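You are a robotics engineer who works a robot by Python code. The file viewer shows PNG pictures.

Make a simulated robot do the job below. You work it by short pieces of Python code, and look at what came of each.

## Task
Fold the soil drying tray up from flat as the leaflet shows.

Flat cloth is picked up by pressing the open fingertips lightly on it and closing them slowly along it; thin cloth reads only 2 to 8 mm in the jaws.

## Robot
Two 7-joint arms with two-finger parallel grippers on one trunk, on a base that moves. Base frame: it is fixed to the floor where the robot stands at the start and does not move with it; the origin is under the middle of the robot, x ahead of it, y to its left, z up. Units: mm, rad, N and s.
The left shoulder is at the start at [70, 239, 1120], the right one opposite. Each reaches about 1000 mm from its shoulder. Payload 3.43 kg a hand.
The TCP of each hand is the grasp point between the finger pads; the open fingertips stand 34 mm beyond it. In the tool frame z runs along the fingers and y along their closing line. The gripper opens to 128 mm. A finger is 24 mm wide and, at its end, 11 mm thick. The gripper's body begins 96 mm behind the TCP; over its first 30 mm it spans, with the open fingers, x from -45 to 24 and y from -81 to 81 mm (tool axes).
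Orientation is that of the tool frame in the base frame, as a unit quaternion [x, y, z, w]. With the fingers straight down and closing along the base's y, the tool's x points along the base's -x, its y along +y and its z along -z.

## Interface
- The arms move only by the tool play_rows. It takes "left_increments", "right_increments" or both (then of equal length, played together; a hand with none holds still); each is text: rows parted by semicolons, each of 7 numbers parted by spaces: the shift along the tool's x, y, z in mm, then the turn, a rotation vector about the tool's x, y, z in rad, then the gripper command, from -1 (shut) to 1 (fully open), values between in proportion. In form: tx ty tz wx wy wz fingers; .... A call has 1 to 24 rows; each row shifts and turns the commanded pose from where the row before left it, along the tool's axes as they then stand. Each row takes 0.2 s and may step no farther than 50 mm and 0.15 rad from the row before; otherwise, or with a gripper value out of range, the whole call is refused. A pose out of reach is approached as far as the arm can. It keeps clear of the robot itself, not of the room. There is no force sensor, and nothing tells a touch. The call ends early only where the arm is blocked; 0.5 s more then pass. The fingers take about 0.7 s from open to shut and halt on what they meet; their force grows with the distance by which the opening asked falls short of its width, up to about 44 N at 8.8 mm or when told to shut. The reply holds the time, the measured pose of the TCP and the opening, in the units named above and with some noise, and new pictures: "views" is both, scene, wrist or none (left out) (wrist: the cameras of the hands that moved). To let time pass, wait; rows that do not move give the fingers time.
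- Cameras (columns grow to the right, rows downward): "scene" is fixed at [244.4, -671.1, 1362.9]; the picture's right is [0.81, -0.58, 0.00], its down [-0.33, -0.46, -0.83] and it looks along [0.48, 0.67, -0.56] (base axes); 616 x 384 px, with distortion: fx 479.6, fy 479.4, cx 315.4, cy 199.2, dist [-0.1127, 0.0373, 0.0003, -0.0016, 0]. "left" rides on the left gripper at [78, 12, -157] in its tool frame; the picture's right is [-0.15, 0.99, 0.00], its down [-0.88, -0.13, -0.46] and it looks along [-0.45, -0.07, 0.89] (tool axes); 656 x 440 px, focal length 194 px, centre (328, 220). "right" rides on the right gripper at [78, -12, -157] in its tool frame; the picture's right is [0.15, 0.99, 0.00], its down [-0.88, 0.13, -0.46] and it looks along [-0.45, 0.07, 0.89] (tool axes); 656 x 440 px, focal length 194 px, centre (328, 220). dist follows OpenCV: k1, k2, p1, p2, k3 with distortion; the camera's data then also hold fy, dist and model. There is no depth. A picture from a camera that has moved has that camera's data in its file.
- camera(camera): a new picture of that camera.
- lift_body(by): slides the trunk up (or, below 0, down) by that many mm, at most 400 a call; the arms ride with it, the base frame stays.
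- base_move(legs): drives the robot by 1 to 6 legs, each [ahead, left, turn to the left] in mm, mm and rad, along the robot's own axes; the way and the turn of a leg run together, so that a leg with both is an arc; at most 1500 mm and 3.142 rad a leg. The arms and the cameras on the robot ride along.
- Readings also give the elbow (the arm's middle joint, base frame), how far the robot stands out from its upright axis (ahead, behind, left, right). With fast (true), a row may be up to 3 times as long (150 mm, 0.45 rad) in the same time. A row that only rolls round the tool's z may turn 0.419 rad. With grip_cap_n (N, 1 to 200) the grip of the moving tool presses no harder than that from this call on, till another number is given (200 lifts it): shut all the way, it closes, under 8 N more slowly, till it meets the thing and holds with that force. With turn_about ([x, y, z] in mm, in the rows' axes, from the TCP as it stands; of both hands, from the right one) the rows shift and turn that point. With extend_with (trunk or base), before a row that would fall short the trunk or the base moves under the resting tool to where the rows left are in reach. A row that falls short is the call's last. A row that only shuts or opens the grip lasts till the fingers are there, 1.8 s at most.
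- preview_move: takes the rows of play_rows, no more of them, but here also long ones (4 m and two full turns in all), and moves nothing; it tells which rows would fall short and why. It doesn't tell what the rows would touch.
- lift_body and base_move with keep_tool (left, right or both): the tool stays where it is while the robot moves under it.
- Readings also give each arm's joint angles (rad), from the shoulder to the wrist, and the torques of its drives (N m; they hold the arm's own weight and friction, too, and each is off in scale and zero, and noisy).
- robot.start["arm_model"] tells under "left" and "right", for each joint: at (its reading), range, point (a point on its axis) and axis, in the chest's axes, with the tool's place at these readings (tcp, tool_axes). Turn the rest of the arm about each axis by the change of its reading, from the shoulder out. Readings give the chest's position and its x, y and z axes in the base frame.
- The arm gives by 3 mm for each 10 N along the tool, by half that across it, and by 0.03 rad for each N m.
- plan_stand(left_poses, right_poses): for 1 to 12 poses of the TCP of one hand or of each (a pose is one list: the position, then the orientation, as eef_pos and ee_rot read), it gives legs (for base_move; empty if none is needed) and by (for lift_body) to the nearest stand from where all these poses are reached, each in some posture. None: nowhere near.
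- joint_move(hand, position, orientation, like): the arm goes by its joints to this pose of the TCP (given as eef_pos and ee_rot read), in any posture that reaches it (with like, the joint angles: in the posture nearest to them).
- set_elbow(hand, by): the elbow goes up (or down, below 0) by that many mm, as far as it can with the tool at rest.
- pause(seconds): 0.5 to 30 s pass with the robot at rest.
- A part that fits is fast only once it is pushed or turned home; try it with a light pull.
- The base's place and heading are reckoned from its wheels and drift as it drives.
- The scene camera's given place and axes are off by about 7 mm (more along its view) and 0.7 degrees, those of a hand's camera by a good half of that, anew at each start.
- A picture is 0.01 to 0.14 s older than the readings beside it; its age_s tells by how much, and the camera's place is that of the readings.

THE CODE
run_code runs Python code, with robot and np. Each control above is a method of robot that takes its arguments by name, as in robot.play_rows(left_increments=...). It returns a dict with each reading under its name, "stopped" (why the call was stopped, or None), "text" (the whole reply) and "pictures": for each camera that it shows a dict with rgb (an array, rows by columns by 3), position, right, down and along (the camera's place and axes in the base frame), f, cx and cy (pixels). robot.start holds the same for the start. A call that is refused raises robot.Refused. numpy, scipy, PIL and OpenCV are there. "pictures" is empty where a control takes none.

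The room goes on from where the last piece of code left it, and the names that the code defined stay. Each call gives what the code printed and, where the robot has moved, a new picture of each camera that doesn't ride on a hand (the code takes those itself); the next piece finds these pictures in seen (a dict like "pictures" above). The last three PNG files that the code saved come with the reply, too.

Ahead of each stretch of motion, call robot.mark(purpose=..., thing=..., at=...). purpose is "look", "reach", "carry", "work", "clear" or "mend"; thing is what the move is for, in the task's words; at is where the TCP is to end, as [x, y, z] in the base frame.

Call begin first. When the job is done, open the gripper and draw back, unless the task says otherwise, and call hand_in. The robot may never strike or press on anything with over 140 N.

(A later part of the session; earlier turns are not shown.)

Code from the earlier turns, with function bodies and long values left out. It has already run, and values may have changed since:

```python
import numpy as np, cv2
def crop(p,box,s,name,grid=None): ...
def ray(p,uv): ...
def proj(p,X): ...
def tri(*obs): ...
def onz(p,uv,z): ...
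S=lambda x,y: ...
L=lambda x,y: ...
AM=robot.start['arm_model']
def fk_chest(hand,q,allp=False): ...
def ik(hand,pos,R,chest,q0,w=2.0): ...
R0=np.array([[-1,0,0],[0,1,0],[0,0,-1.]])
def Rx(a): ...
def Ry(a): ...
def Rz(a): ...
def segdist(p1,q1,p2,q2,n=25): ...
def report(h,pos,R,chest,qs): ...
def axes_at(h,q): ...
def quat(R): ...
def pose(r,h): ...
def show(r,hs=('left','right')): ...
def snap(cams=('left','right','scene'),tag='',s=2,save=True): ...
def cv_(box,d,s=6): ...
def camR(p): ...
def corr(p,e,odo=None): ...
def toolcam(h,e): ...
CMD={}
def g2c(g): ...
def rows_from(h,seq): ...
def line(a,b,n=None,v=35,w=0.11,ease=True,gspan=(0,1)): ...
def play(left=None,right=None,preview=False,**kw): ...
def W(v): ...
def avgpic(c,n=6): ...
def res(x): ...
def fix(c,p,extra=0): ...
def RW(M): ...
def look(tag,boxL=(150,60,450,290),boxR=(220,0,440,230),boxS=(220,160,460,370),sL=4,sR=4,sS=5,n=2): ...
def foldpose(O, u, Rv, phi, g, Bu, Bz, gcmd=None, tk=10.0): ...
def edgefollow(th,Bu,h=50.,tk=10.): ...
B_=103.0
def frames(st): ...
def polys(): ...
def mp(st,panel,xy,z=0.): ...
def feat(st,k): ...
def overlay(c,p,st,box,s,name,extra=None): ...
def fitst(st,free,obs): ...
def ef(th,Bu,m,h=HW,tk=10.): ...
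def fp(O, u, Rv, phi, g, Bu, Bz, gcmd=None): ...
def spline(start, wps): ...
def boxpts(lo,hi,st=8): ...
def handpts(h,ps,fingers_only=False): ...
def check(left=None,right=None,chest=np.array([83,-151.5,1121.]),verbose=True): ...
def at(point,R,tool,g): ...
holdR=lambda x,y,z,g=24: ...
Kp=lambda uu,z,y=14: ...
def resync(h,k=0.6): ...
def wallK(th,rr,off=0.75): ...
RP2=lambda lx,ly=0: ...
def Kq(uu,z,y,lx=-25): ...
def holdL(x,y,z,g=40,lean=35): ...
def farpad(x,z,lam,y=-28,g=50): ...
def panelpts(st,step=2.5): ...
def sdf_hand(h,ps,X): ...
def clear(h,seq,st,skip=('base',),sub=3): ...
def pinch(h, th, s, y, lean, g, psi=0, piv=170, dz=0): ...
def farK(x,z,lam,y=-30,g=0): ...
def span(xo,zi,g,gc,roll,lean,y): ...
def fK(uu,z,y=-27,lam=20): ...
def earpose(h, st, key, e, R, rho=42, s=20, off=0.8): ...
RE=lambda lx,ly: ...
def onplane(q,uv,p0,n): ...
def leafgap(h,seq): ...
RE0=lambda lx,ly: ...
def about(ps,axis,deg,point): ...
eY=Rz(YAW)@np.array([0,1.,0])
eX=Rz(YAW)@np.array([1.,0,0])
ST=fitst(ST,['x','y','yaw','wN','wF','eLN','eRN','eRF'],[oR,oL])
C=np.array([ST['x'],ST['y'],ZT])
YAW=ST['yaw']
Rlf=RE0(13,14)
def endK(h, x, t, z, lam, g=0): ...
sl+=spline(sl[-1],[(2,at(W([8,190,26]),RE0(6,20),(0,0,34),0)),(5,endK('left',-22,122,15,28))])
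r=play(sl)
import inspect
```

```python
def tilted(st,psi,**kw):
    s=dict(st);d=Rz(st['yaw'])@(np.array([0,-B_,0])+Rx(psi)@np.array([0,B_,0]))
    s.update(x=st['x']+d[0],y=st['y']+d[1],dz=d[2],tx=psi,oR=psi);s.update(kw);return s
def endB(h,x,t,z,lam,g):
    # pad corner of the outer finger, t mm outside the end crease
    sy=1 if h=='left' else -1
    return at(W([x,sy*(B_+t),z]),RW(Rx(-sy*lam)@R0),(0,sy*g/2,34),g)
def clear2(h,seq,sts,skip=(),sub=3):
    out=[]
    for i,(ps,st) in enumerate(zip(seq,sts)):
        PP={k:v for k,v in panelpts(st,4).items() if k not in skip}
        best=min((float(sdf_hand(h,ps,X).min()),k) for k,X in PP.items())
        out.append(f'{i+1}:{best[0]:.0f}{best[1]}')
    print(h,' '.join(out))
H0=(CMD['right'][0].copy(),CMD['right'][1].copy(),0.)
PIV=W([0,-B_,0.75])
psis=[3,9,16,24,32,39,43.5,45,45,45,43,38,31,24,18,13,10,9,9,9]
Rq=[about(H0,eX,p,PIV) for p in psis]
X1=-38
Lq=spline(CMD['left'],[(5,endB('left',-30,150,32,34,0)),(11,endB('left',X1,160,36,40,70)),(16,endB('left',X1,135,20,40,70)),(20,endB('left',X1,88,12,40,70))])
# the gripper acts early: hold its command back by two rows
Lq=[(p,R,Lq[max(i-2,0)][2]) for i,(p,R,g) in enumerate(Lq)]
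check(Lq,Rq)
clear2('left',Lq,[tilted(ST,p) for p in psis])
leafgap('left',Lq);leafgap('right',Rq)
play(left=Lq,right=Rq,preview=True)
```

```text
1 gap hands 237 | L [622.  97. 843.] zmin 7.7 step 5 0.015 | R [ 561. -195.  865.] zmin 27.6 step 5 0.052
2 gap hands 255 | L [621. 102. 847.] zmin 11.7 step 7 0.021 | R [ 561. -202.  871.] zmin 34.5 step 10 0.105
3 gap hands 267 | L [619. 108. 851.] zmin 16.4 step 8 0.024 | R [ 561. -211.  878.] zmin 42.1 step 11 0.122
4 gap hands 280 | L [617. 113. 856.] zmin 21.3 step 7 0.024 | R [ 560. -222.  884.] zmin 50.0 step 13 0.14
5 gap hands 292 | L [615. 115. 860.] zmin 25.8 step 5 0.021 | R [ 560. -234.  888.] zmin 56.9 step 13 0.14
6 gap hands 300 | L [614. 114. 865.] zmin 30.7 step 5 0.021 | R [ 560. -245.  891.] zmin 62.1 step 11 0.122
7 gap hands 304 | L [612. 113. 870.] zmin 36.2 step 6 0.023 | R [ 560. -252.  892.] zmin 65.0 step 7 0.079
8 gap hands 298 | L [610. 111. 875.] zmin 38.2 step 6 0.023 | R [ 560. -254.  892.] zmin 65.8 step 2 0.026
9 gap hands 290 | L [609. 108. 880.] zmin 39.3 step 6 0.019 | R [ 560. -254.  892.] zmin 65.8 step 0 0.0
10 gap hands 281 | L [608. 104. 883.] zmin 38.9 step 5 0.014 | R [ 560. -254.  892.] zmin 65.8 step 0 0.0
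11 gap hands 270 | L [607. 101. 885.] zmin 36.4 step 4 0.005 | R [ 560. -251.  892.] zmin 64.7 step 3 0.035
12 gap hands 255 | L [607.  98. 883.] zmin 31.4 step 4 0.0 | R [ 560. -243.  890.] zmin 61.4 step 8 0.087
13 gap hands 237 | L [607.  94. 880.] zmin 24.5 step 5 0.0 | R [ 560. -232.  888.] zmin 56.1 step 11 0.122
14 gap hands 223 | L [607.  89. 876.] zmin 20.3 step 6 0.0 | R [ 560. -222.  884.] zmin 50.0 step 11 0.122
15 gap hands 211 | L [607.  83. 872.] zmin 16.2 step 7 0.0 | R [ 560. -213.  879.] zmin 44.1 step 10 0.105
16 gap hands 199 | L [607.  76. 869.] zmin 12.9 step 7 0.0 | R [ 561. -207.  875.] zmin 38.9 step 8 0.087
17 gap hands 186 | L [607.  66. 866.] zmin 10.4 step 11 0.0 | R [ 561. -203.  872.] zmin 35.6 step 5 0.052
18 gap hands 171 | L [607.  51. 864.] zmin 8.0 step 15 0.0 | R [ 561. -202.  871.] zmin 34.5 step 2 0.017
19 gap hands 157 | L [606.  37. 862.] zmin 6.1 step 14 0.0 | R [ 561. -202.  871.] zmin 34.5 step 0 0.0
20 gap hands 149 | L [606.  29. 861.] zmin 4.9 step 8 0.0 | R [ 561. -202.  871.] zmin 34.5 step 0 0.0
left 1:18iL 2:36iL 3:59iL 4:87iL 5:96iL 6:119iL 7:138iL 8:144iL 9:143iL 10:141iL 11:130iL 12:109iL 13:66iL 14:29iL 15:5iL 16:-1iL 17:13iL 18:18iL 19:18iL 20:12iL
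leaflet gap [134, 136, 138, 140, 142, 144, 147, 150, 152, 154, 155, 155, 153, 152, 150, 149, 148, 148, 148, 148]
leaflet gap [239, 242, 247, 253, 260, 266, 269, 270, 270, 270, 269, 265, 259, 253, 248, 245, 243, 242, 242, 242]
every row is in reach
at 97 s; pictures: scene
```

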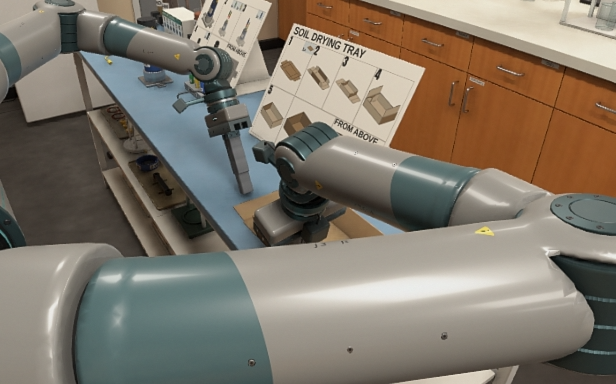

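```python
psis=[3,9,16,24,32,39,43.5,45,45,45,43,38,31,24,18,13,10,9]
Rq=[about(H0,eX,p,PIV) for p in psis]
Lq=[tuple(CMD['left'])]*3+spline(CMD['left'],[(4,endB('left',-30,150,24,34,0)),(11,endB('left',X1,180,26,40,70)),(15,endB('left',X1,165,20,40,70))])
Lq=[(p,R,Lq[max(i-2,0)][2]) for i,(p,R,g) in enumerate(Lq)]
check(Lq,Rq)
clear2('left',Lq,[tilted(ST,p) for p in psis])
q=np.array(r['right_joint angles']);ch=np.array(r['chest position'])
for ps in Rq[:8]:
    q,e1,e2=ik('right',ps[0],ps[1],ch,q);print(q.round(2),round(e1,1),round(e2,3))
print(np.array(AM['right']['range']).T)
play(left=Lq,right=Rq,preview=True)
```

```text
1 gap hands 233 | L [623.  93. 840.] zmin 4.9 step 0 0.0 | R [ 561. -195.  865.] zmin 27.6 step 5 0.052
2 gap hands 247 | L [623.  93. 840.] zmin 4.9 step 0 0.0 | R [ 561. -202.  871.] zmin 34.5 step 10 0.105
3 gap hands 255 | L [623.  93. 840.] zmin 4.9 step 0 0.0 | R [ 561. -211.  878.] zmin 42.1 step 11 0.122
4 gap hands 269 | L [622.  98. 842.] zmin 7.2 step 5 0.02 | R [ 560. -222.  884.] zmin 50.0 step 13 0.14
5 gap hands 286 | L [620. 105. 845.] zmin 10.5 step 8 0.029 | R [ 560. -234.  888.] zmin 56.9 step 13 0.14
6 gap hands 301 | L [617. 111. 849.] zmin 14.3 step 8 0.031 | R [ 560. -245.  891.] zmin 62.1 step 11 0.122
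7 gap hands 311 | L [615. 115. 852.] zmin 17.8 step 5 0.025 | R [ 560. -252.  892.] zmin 65.0 step 7 0.079
8 gap hands 314 | L [614. 117. 856.] zmin 21.6 step 4 0.02 | R [ 560. -254.  892.] zmin 65.8 step 2 0.026
9 gap hands 313 | L [612. 118. 860.] zmin 25.9 step 5 0.021 | R [ 560. -254.  892.] zmin 65.8 step 0 0.0
10 gap hands 309 | L [611. 119. 864.] zmin 27.3 step 5 0.02 | R [ 560. -254.  892.] zmin 65.8 step 0 0.0
11 gap hands 301 | L [610. 120. 868.] zmin 28.3 step 4 0.018 | R [ 560. -251.  892.] zmin 64.7 step 3 0.035
12 gap hands 290 | L [609. 121. 871.] zmin 28.6 step 4 0.014 | R [ 560. -243.  890.] zmin 61.4 step 8 0.087
13 gap hands 276 | L [608. 121. 874.] zmin 27.7 step 2 0.009 | R [ 560. -232.  888.] zmin 56.1 step 11 0.122
14 gap hands 263 | L [608. 121. 875.] zmin 25.4 step 1 0.003 | R [ 560. -222.  884.] zmin 50.0 step 11 0.122
15 gap hands 251 | L [607. 119. 874.] zmin 21.3 step 2 0.0 | R [ 560. -213.  879.] zmin 44.1 step 10 0.105
16 gap hands 238 | L [607. 114. 872.] zmin 16.2 step 5 0.0 | R [ 561. -207.  875.] zmin 38.9 step 8 0.087
17 gap hands 230 | L [607. 109. 870.] zmin 14.1 step 5 0.0 | R [ 561. -203.  872.] zmin 35.6 step 5 0.052
18 gap hands 226 | L [607. 106. 869.] zmin 12.9 step 3 0.0 | R [ 561. -202.  871.] zmin 34.5 step 2 0.017
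left 1:14iL 2:29iL 3:51iL 4:60iL 5:77iL 6:113iL 7:139iL 8:149iL 9:151iL 10:154iL 11:147iL 12:131iL 13:106iL 14:68iL 15:36iL 16:12iL 17:16iL 18:17iL
[ 1.65  0.64 -1.8   2.25 -1.79  1.    0.09] 0.0 0.0
[ 1.62  0.72 -1.78  2.27 -1.79  0.91  0.03] 0.0 0.0
[ 1.58  0.81 -1.76  2.28 -1.77  0.79 -0.05] 0.0 0.0
[ 1.53  0.91 -1.74  2.28 -1.71  0.65 -0.18] 0.0 0.0
[ 1.46  0.99 -1.72  2.26 -1.57  0.52 -0.38] 0.0 0.0
[ 1.35  1.06 -1.64  2.24 -1.37  0.45 -0.64] 0.0 0.0
[ 1.24  1.09 -1.56  2.22 -1.2   0.43 -0.84] 0.0 0.0
[ 1.2   1.1  -1.53  2.21 -1.14  0.42 -0.91] 0.0 0.0
[[-1.15 -0.4  -2.57  0.03 -2.86 -2.01 -3.  ]
 [ 2.97  2.57  2.57  2.51  2.86  2.01  3.  ]]
every row is in reach
at 97 s; pictures: scene
```

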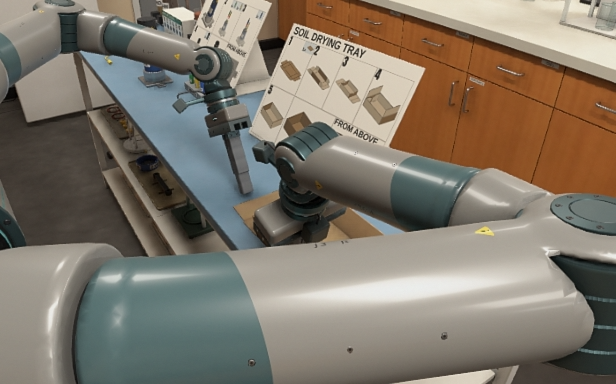

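```python
robot.mark(purpose='work',thing='soil drying tray: right end wall, creased against the table',at=[float(v) for v in Rq[7][0]])
r=play(right=Rq[:8])
o=look('A31',boxL=(100,20,460,290),boxR=(160,0,520,290),boxS=(200,150,460,370),sL=3,sR=3)
```

```text
right t 99.5 pos [ 561.2 -253.9  893.7] err [1.06 0.11 1.85] rot err deg [ 0.25 -0.29 -0.08] gap 0.7 / 0.0 
   q [1.232, 1.098, -1.559, 2.213, -1.121, 0.405, -0.934] tau [12.13, 5.21, 5.26, 0.05, -0.25, -0.09, 0.11]
at 99 s; pictures: scene, L_A31.png, R_A31.png, S_A31.png
```

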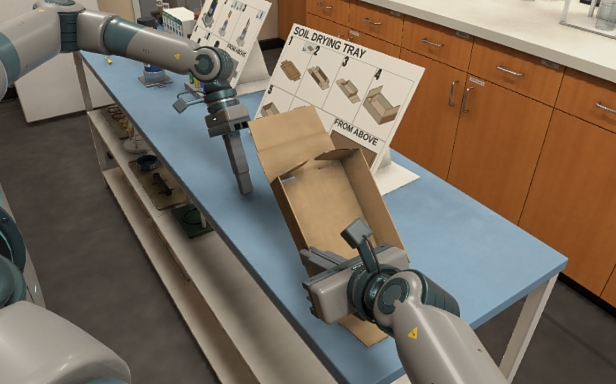

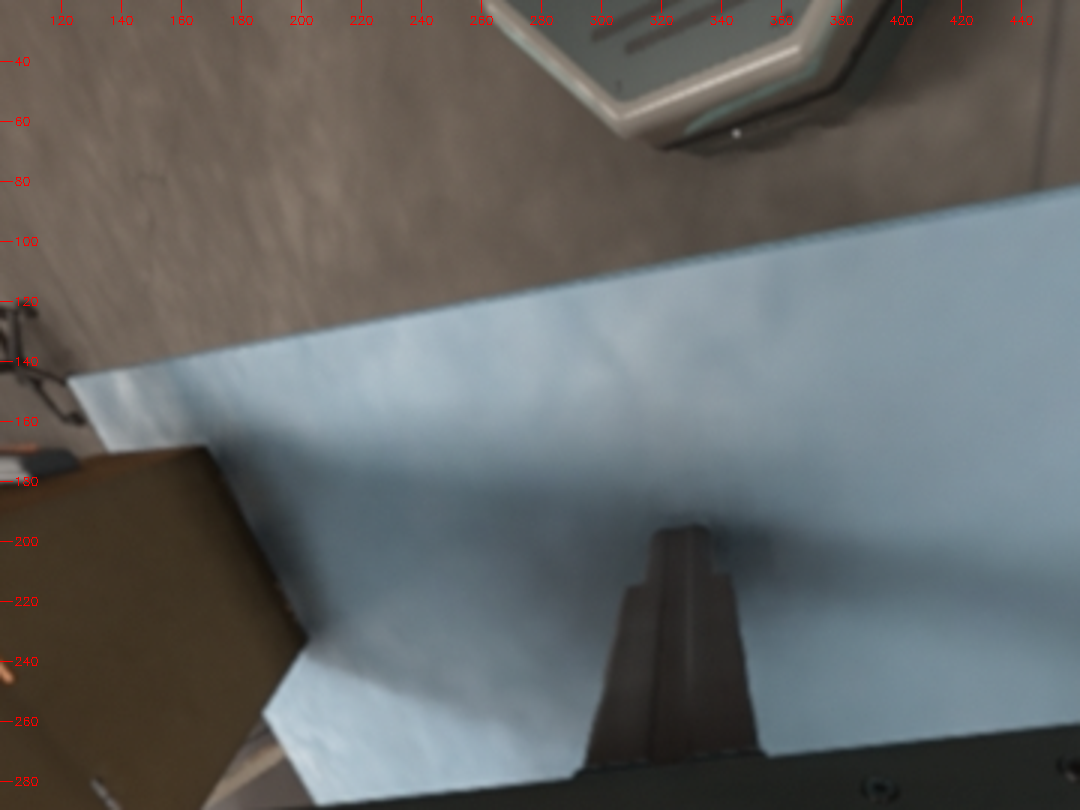

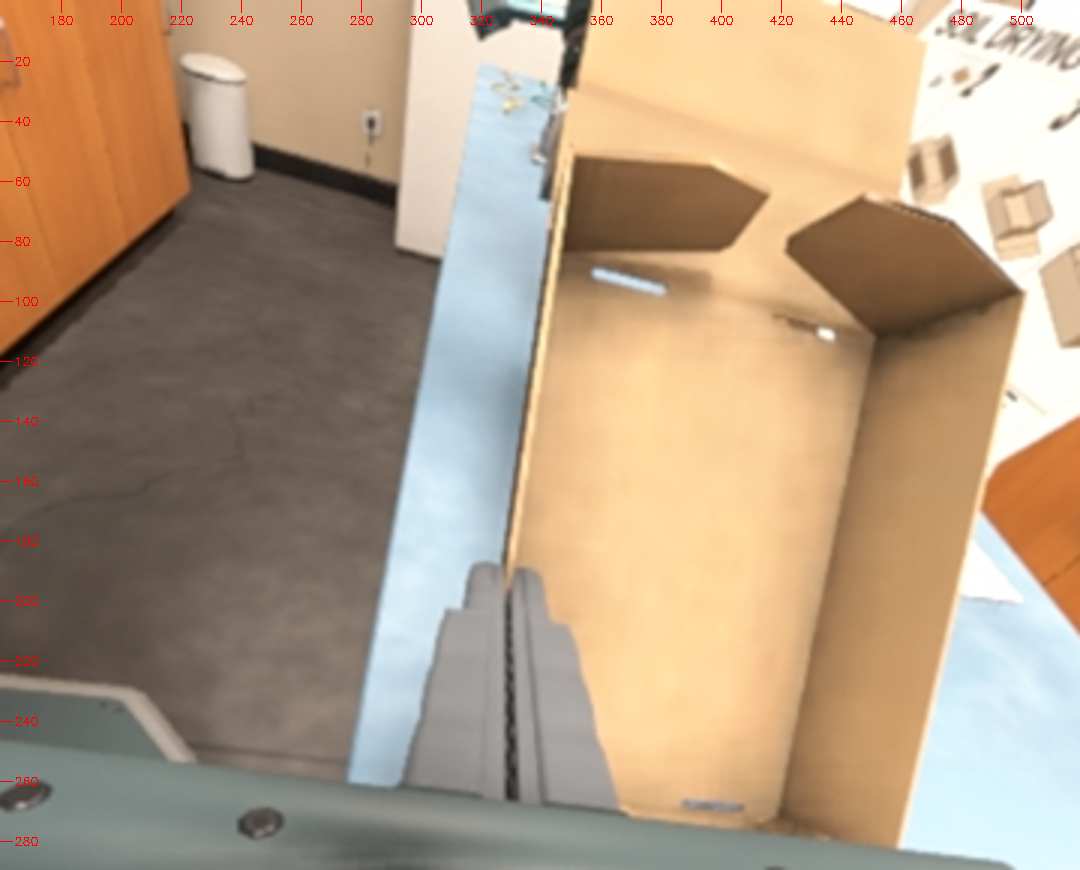

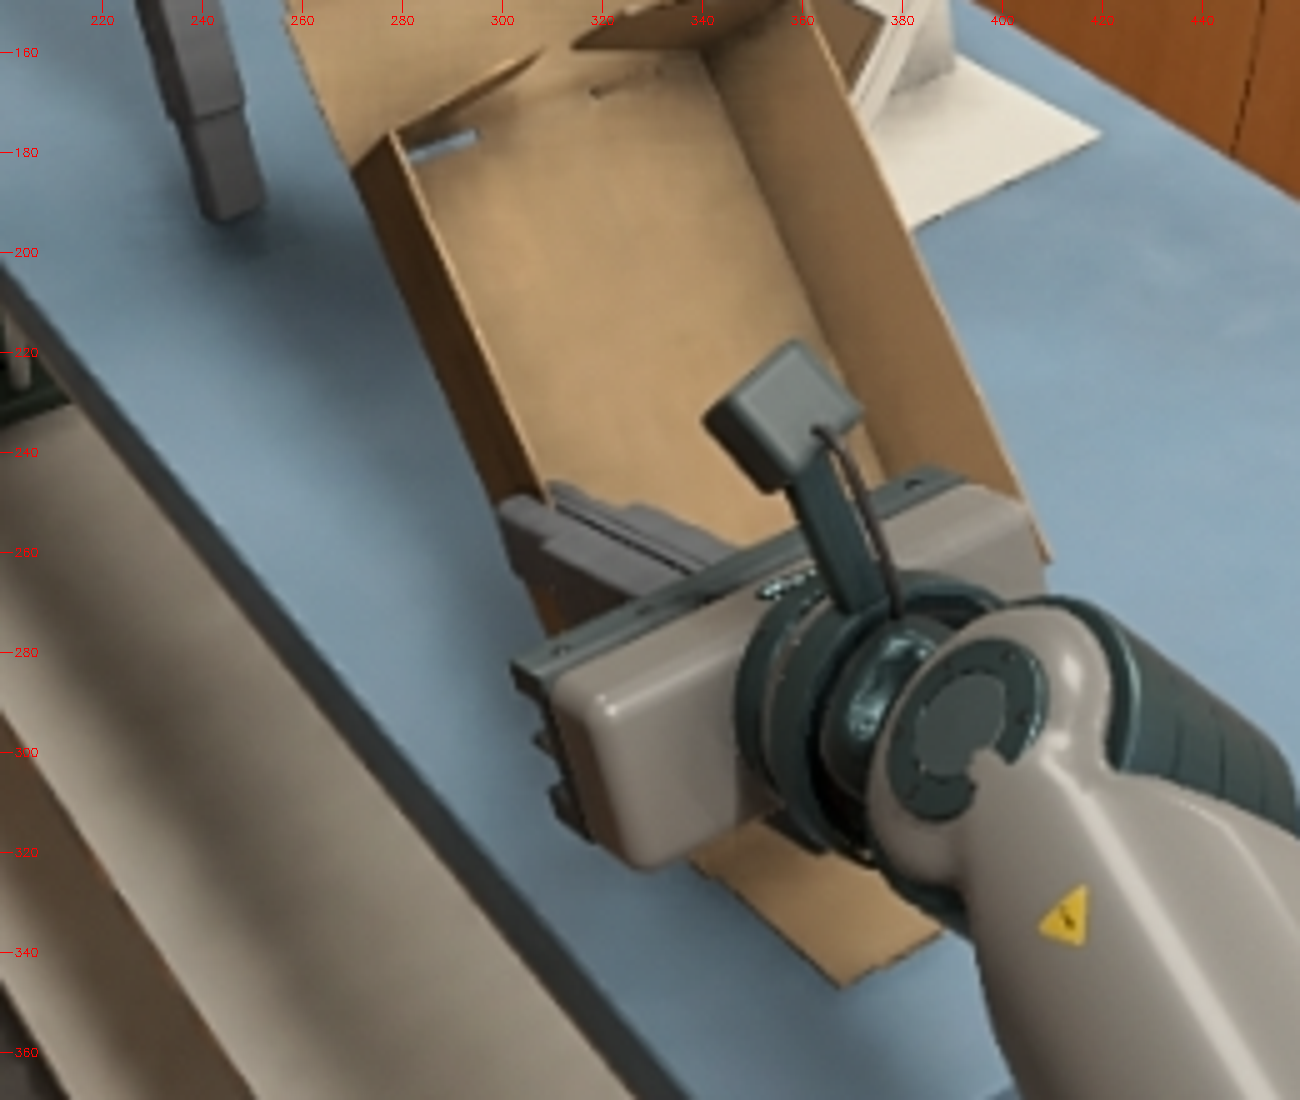

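```python
psis=[45,44,41,36,30,24,19,15,12,10,9,9]
Rq=[about(H0,eX,p,PIV) for p in psis]
Lq=spline(CMD['left'],[(3,endB('left',-30,158,24,34,10)),(8,endB('left',X1,182,27,40,70)),(12,endB('left',X1,168,20,40,70))])
Lq=[(p,R,Lq[max(i-2,0)][2] if i>1 else 0) for i,(p,R,g) in enumerate(Lq)]
check(Lq,Rq)
clear2('left',Lq,[tilted(ST,p) for p in psis])
robot.mark(purpose='reach',thing='left end wall of the soil drying tray',at=[float(v) for v in Lq[-1][0]])
r=play(left=Lq,right=Rq)
o=look('A32',boxL=(100,20,460,290),boxR=(160,0,520,290),boxS=(200,150,460,370),sL=3,sR=3)
```

```text
1 gap hands 304 | L [621. 101. 844.] zmin 9.1 step 9 0.029 | R [ 560. -254.  892.] zmin 65.8 step 0 0.0
2 gap hands 311 | L [618. 112. 850.] zmin 15.0 step 13 0.041 | R [ 560. -252.  892.] zmin 65.3 step 2 0.017
3 gap hands 309 | L [616. 119. 855.] zmin 19.7 step 9 0.035 | R [ 560. -248.  891.] zmin 63.4 step 5 0.052
4 gap hands 299 | L [613. 120. 860.] zmin 24.0 step 6 0.028 | R [ 560. -240.  890.] zmin 60.0 step 8 0.087
5 gap hands 289 | L [611. 122. 865.] zmin 28.7 step 6 0.028 | R [ 560. -231.  887.] zmin 55.3 step 10 0.105
6 gap hands 276 | L [610. 122. 870.] zmin 30.2 step 5 0.025 | R [ 560. -222.  884.] zmin 50.0 step 10 0.105
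7 gap hands 265 | L [608. 123. 874.] zmin 30.1 step 4 0.017 | R [ 560. -215.  880.] zmin 45.1 step 8 0.087
8 gap hands 257 | L [608. 123. 876.] zmin 27.6 step 2 0.007 | R [ 561. -209.  877.] zmin 41.0 step 6 0.07
9 gap hands 248 | L [608. 121. 875.] zmin 22.8 step 2 0.0 | R [ 561. -205.  874.] zmin 37.8 step 5 0.052
10 gap hands 238 | L [607. 117. 872.] zmin 16.7 step 5 0.0 | R [ 561. -203.  872.] zmin 35.6 step 3 0.035
11 gap hands 232 | L [607. 112. 870.] zmin 14.3 step 5 0.0 | R [ 561. -202.  871.] zmin 34.5 step 2 0.017
12 gap hands 229 | L [607. 109. 869.] zmin 12.9 step 3 0.0 | R [ 561. -202.  871.] zmin 34.5 step 0 0.0
left 1:128iL 2:135iL 3:130iL 4:116iL 5:108iL 6:85iL 7:57iL 8:34iL 9:23iL 10:22iL 11:21iL 12:18iL
left t 102.3 pos [607.3 108.  869.8] err [-0.09 -1.19  1.26] rot err deg [ 0.12  0.22 -0.21] gap 70.1 / 70.0 
   q [1.504, 1.162, -1.679, 1.936, -1.068, 0.988, -2.601] tau [18.03, -2.35, 12.04, -0.67, 0.53, -0.52, 0.19]
right t 102.3 pos [ 561.9 -202.2  871.8] err [ 1.32 -0.65  0.7 ] rot err deg [-0.67 -0.24 -0.22] gap 0.7 / 0.0 
   q [1.658, 0.707, -1.819, 2.278, -1.806, 0.894, 0.065] tau [16.64, -0.47, 6.34, 1.15, 0.08, -1.12, 0.29]
at 102 s; pictures: scene, L_A32.png, R_A32.png, S_A32.png
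```

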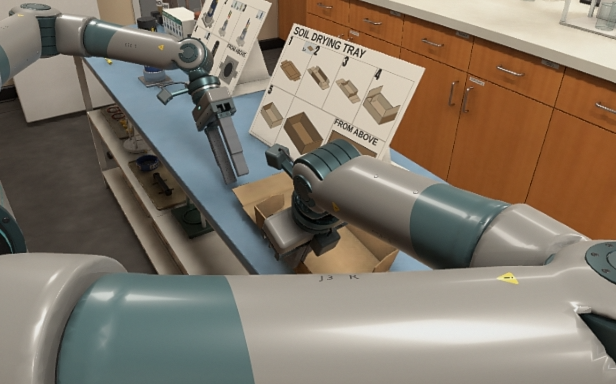

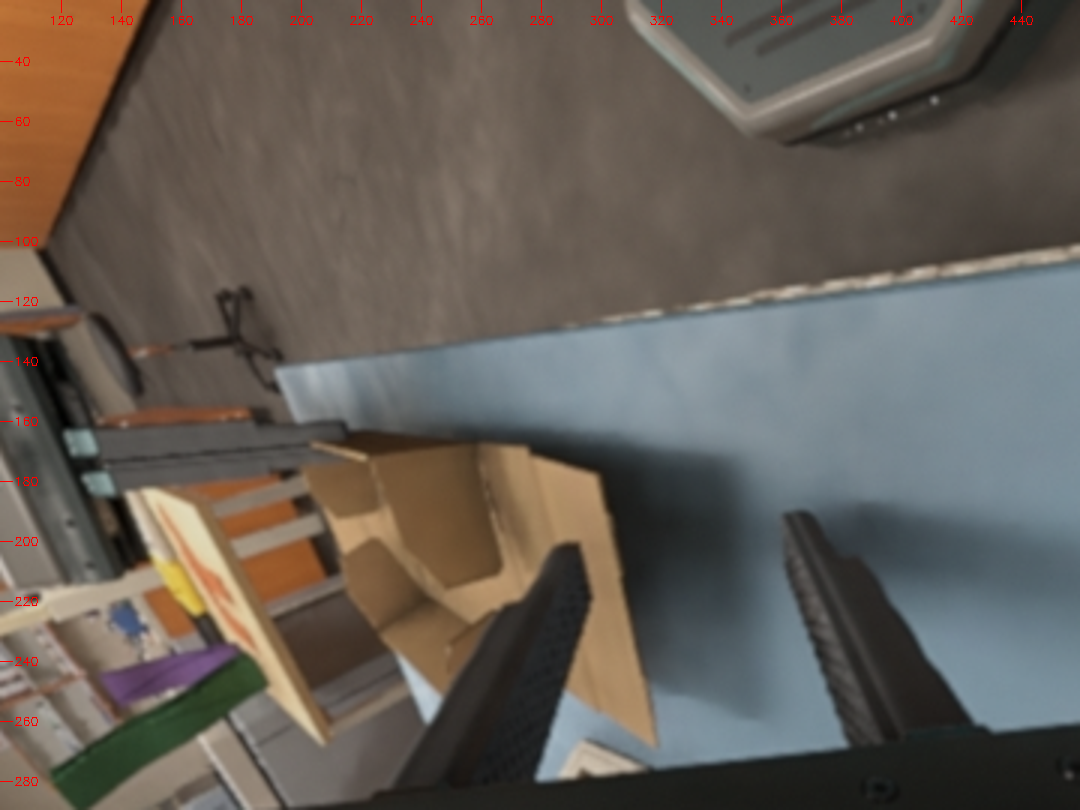

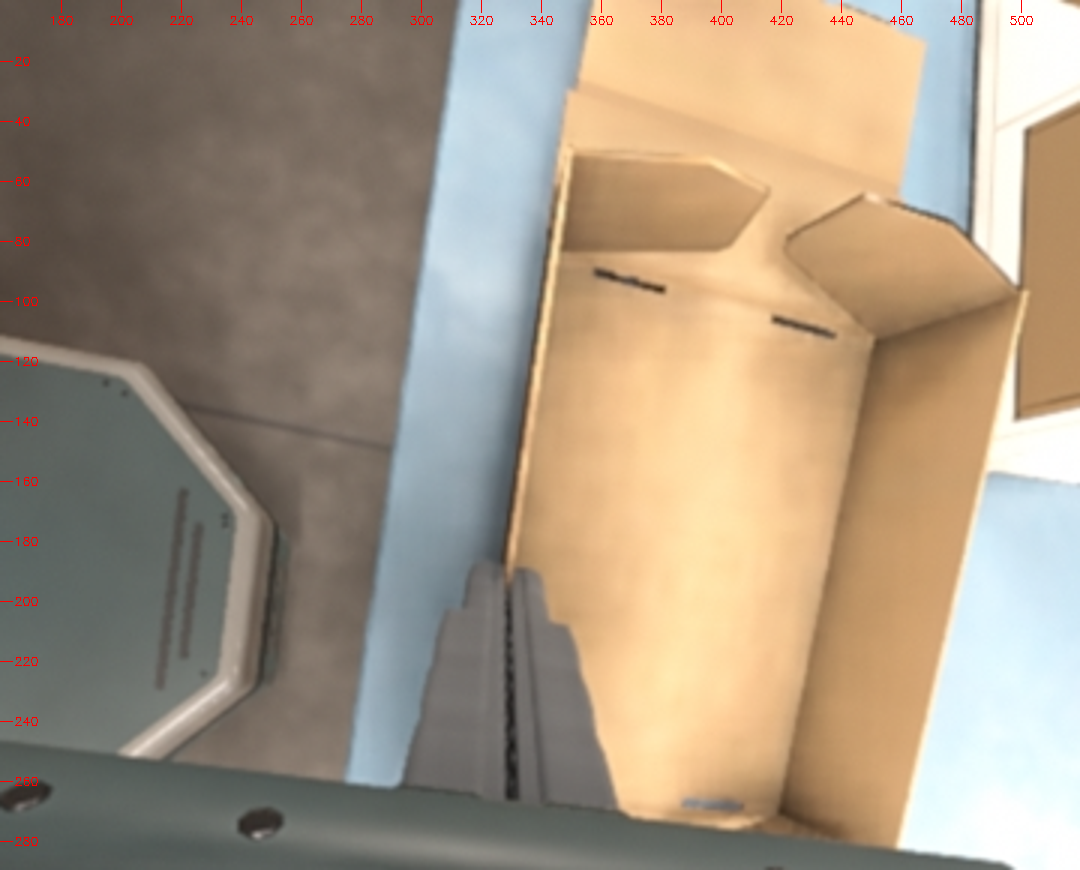

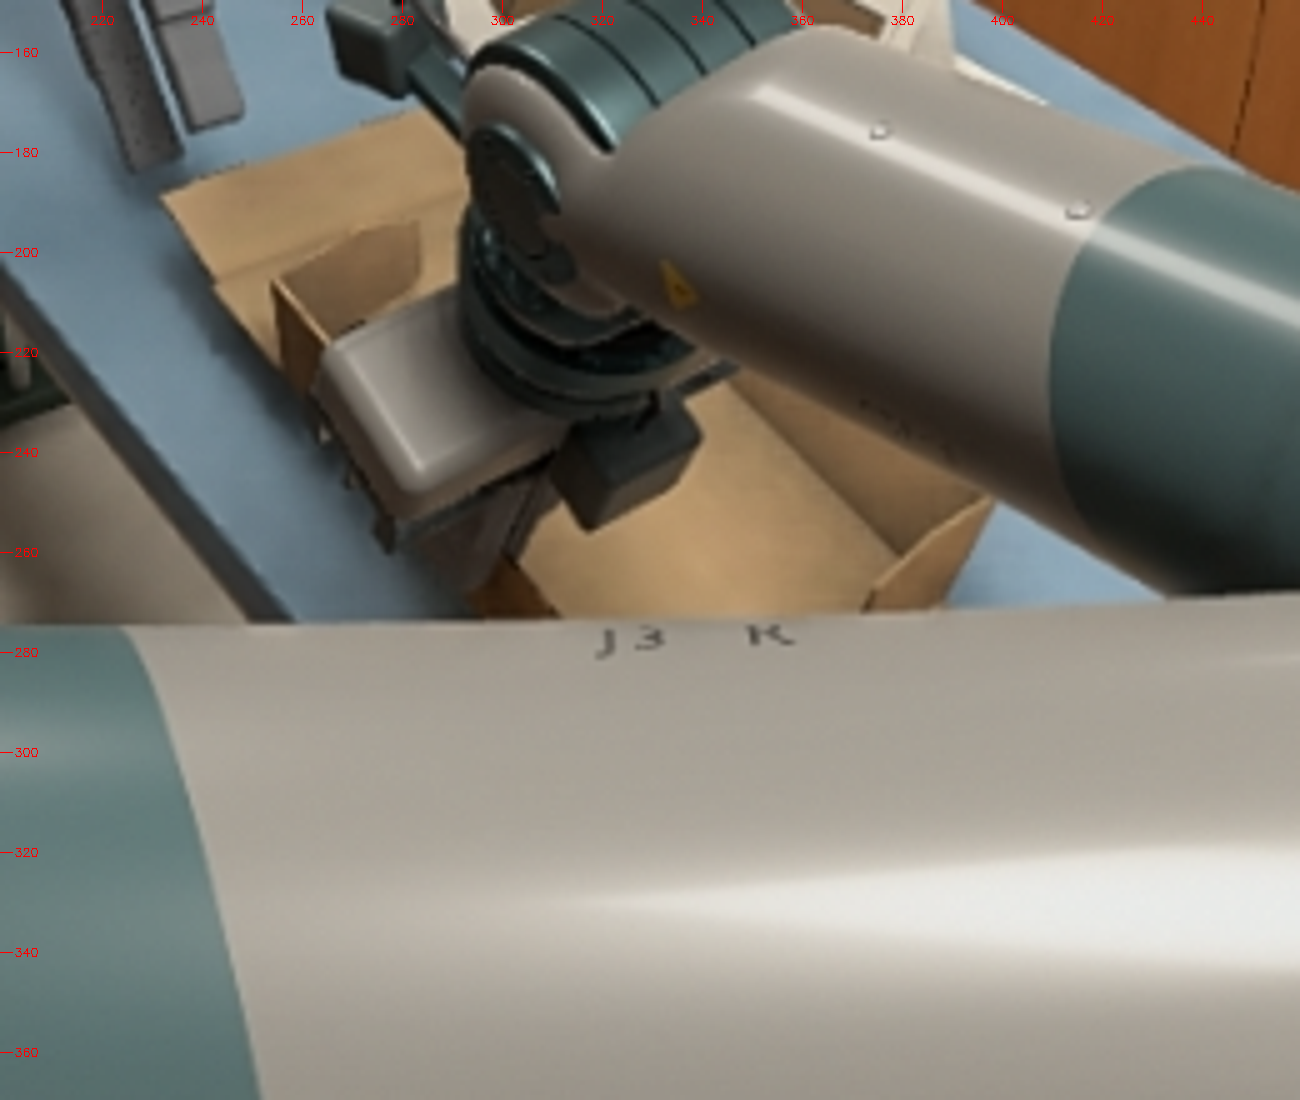

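```python
s0=tilted(ST,8.5)
obs=[('left',o['left'],cv_((100,20),{'iLN':(598,472),'iLF':(657,746),'oLN':(527,446),'wLN':(370,459),'bLN':(477,444)},3)),
     ('right',o['right'],cv_((160,0),{'sLN':(629,281),'sLF':(803,327),'wLN':(572,149),'wLF':(1026,291),'bLF':(874,340),'iLF':(926,42),'oLN':(567,89),'sRF':(712,805)},3)),
     ('scene',o['scene'],cv_((200,150),{'iLN':(160,195),'oLN':(215,287),'wLN':(275,279),'wRF':(993,497)},5))]
s1=fitst(s0,['x','y','yaw','tx','ty','dz','wN','wF','oL','iL'],obs)
for k in ('iLN','iLF','oLN','bLN','bLF','bRN','bRF'): print(k,(Rz(-YAW)@(feat(s1,k)-C)).round(1))
overlay('left',o['left'],s1,(180,130,340,290),6,'ovL.png')
```

```text
{'x': 639.7, 'y': -160.5, 'yaw': -1.0, 'wN': 85.4, 'eRN': 78.4, 'eLN': 80.5, 'wF': 75.8, 'eRF': 79.2, 'eLF': 80.0, 'dz': 13.6, 'tx': 7.7, 'oR': 8.5, 'ty': 0.4, 'oL': 1.1, 'iL': 0.4} rms px 0.66 max 1.6
iLN [-66.2 205.6  45.5]
iLF [ 64.2 205.3  44.7]
oLN [-72.2 150.8  36.7]
bLN [-73.   99.   29.5]
bLF [70.2 98.7 28.6]
bRN [ -73.6 -105.1    1.7]
bRF [  69.6 -105.4    0.8]
at 102 s; pictures: ovL.png
```

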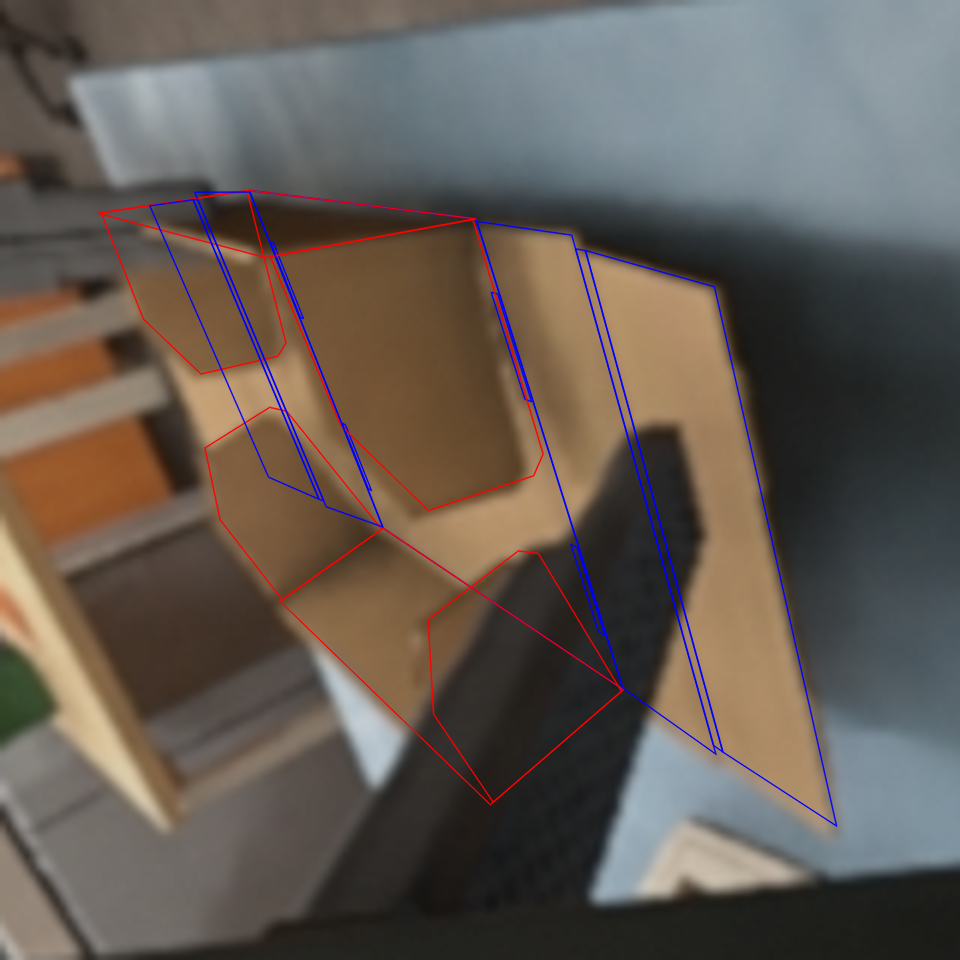

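```python
ST.update(x=640.2,y=-159.2,yaw=-0.95,wN=85,wF=76,eRN=78,eLN=82,eLF=82)
C=np.array([ST['x'],ST['y'],800.]);YAW=ST['yaw']
resync('left',0.6)
wp=[(3,endB('left',X1,112,14,40,78)),(5,endB('left',X1,82,13,40,84)),(7,endB('left',X1,62,19,40,84)),(9,endB('left',X1,41,28,36,76)),(11,endB('left',X1,22,31,26,55)),(13,endB('left',X1,8,27,12,32)),(15,endB('left',X1,2,20,2,24)),(16,endB('left',X1,1.5,18,0,24))]
Lq=spline(CMD['left'],wp)
# keep the outer pad on its path while the jaws narrow; the jaws lead the arm, so their command is held back
gs=[p[2] for p in Lq];Lq=[(p,R,(gs[max(i-2,0)]+gs[max(i-1,0)])/2) for i,(p,R,g) in enumerate(Lq)]+[Lq[-1]]*2
psis=[9,9,8.5,6,3,1,0,0]+[0]*10
Rq=[about(H0,eX,p,PIV) for p in psis]
check(Lq,Rq)
def flap_angle(h,ps,st,key,lo=0,hi=110):
    for a in np.arange(lo,hi,1.):
        s=dict(st);s[key]=a;PP=panelpts(s,6);X=np.vstack([PP[k+key[1]] for k in 'obi'])
        sy=1 if h=='left' else -1
        Y=(X-ps[0])@ps[1]
        m=(np.abs(Y[:,0])<12)&(Y[:,2]<34)&(Y[:,2]>-96)
        if not m.any() or (sy*Y[m,1]).max()<ps[2]/2-0.7: return a
    return hi
sts=[];a=0
for ps,p,g in zip(Lq,psis,gs+[24,24]):
    s=tilted(ST,max(p-1,0));a=flap_angle('left',(ps[0],ps[1],g),s,'oL',a);s['oL']=a;sts.append(s)
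print([s['oL'] for s in sts])
clear2('left',[(p,R,g) for (p,R,_),g in zip(Lq,gs+[24,24])],sts,skip=('oL','bL','iL'))
play(left=Lq,right=Rq,preview=True)
```

```text
1 gap hands 212 | L [607.  92. 868.] zmin 11.4 step 16 0.001 | R [ 561. -202.  871.] zmin 34.5 step 0 0.0
2 gap hands 189 | L [606.  70. 866.] zmin 9.6 step 23 0.001 | R [ 561. -202.  871.] zmin 34.5 step 0 0.0
3 gap hands 167 | L [606.  48. 865.] zmin 8.2 step 21 0.0 | R [ 561. -201.  871.] zmin 33.9 step 1 0.009
4 gap hands 147 | L [605.  31. 865.] zmin 7.6 step 18 0.0 | R [ 561. -198.  868.] zmin 31.1 step 4 0.044
5 gap hands 131 | L [605.  16. 866.] zmin 7.4 step 15 0.0 | R [ 561. -195.  865.] zmin 27.6 step 5 0.052
6 gap hands 121 | L [605.   6. 869.] zmin 8.9 step 11 0.0 | R [ 561. -192.  862.] zmin 25.2 step 3 0.035
7 gap hands 113 | L [605.  -4. 872.] zmin 11.9 step 10 0.0 | R [ 561. -191.  861.] zmin 24.0 step 2 0.017
8 gap hands 104 | L [605. -15. 876.] zmin 16.0 step 11 0.022 | R [ 561. -191.  861.] zmin 24.0 step 0 0.0
9 gap hands 94 | L [604. -25. 878.] zmin 19.8 step 11 0.047 | R [ 561. -191.  861.] zmin 24.0 step 0 0.0
10 gap hands 84 | L [604. -35. 876.] zmin 21.3 step 10 0.074 | R [ 561. -191.  861.] zmin 24.0 step 0 0.0
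11 gap hands 76 | L [604. -43. 874.] zmin 22.7 step 9 0.1 | R [ 561. -191.  861.] zmin 24.0 step 0 0.0
12 gap hands 59 | L [604. -50. 869.] zmin 23.5 step 8 0.122 | R [ 561. -191.  861.] zmin 24.0 step 0 0.0
13 gap hands 40 | L [604. -56. 864.] zmin 22.9 step 8 0.122 | R [ 561. -191.  861.] zmin 24.0 step 0 0.0
14 gap hands 26 | L [604. -61. 859.] zmin 21.5 step 7 0.101 | R [ 561. -191.  861.] zmin 24.0 step 0 0.0
15 gap hands 26 | L [604. -64. 854.] zmin 19.5 step 5 0.074 | R [ 561. -191.  861.] zmin 24.0 step 0 0.0
16 gap hands 27 | L [604. -66. 852.] zmin 18.0 step 3 0.035 | R [ 561. -191.  861.] zmin 24.0 step 0 0.0
17 gap hands 27 | L [604. -66. 852.] zmin 18.0 step 0 0.0 | R [ 561. -191.  861.] zmin 24.0 step 0 0.0
18 gap hands 27 | L [604. -66. 852.] zmin 18.0 step 0 0.0 | R [ 561. -191.  861.] zmin 24.0 step 0 0.0
[np.float64(0.0), np.float64(0.0), np.float64(0.0), np.float64(0.0), np.float64(15.0), np.float64(26.0), np.float64(32.0), np.float64(39.0), np.float64(46.0), np.float64(54.0), np.float64(61.0), np.float64(70.0), np.float64(78.0), np.float64(83.0), np.float64(88.0), np.float64(90.0), np.float64(90.0), np.float64(90.0)]
left 1:89eLN 2:66eLN 3:44eLN 4:24eLN 5:17eLN 6:20eLN 7:25eLN 8:30eLN 9:34eLN 10:24eLN 11:15eLN 12:8eLN 13:2eLN 14:-1eLN 15:-4eLN 16:-4eLN 17:-4eLN 18:-4eLN
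every row is in reach
at 102 s; pictures: scene
```

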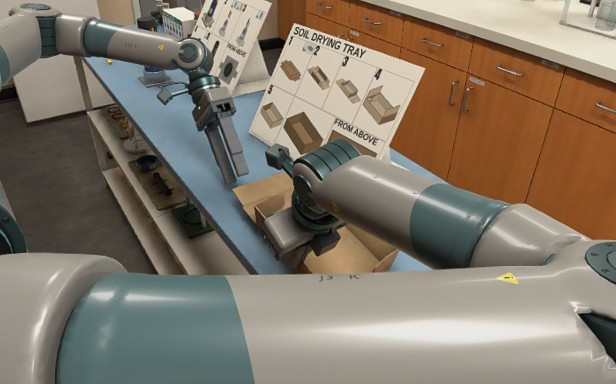

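```python
X1=-33
wp=[(3,endB('left',X1,112,14,40,78)),(5,endB('left',X1,82,13,40,84)),(7,endB('left',X1,62,19,40,84)),(9,endB('left',X1,41,28,36,76)),(11,endB('left',X1,22,31,26,55)),(13,endB('left',X1,8.5,27,12,32)),(15,endB('left',X1,3,20,2,24)),(16,endB('left',X1,2.5,18,0,24))]
Lq=spline(CMD['left'],wp)
gs=[p[2] for p in Lq];Lq=[(p,R,(gs[max(i-2,0)]+gs[max(i-1,0)])/2) for i,(p,R,g) in enumerate(Lq)]+[Lq[-1]]
robot.mark(purpose='work',thing='left end wall of the soil drying tray',at=[float(v) for v in Lq[-1][0]])
r=play(left=Lq,right=Rq[:17])
o=look('A33',boxL=(160,40,460,290),boxR=(260,0,560,250),boxS=(200,150,460,370),sL=4,sR=4)
```

```text
left t 106.5 pos [608.3 -65.2 851.8] err [-0.45 -0.03 -0.2 ] rot err deg [ 0.69 -0.01  0.03] gap 25.2 / 24.0 
   q [1.799, 0.443, -1.958, 1.97, -1.489, 1.239, -1.682] tau [25.45, -6.56, 13.08, -1.95, 0.27, -1.67, 0.23]
right t 106.5 pos [ 563.1 -192.5  861.3] err [ 2.43 -1.24  0.16] rot err deg [ 0.21 -0.21 -0.19] gap 0.7 / 0.0 
   q [1.705, 0.593, -1.855, 2.244, -1.792, 0.998, 0.129] tau [18.07, -2.48, 6.67, 0.77, -0.11, -1.33, 0.06]
at 107 s; pictures: scene, L_A33.png, R_A33.png, S_A33.png
```

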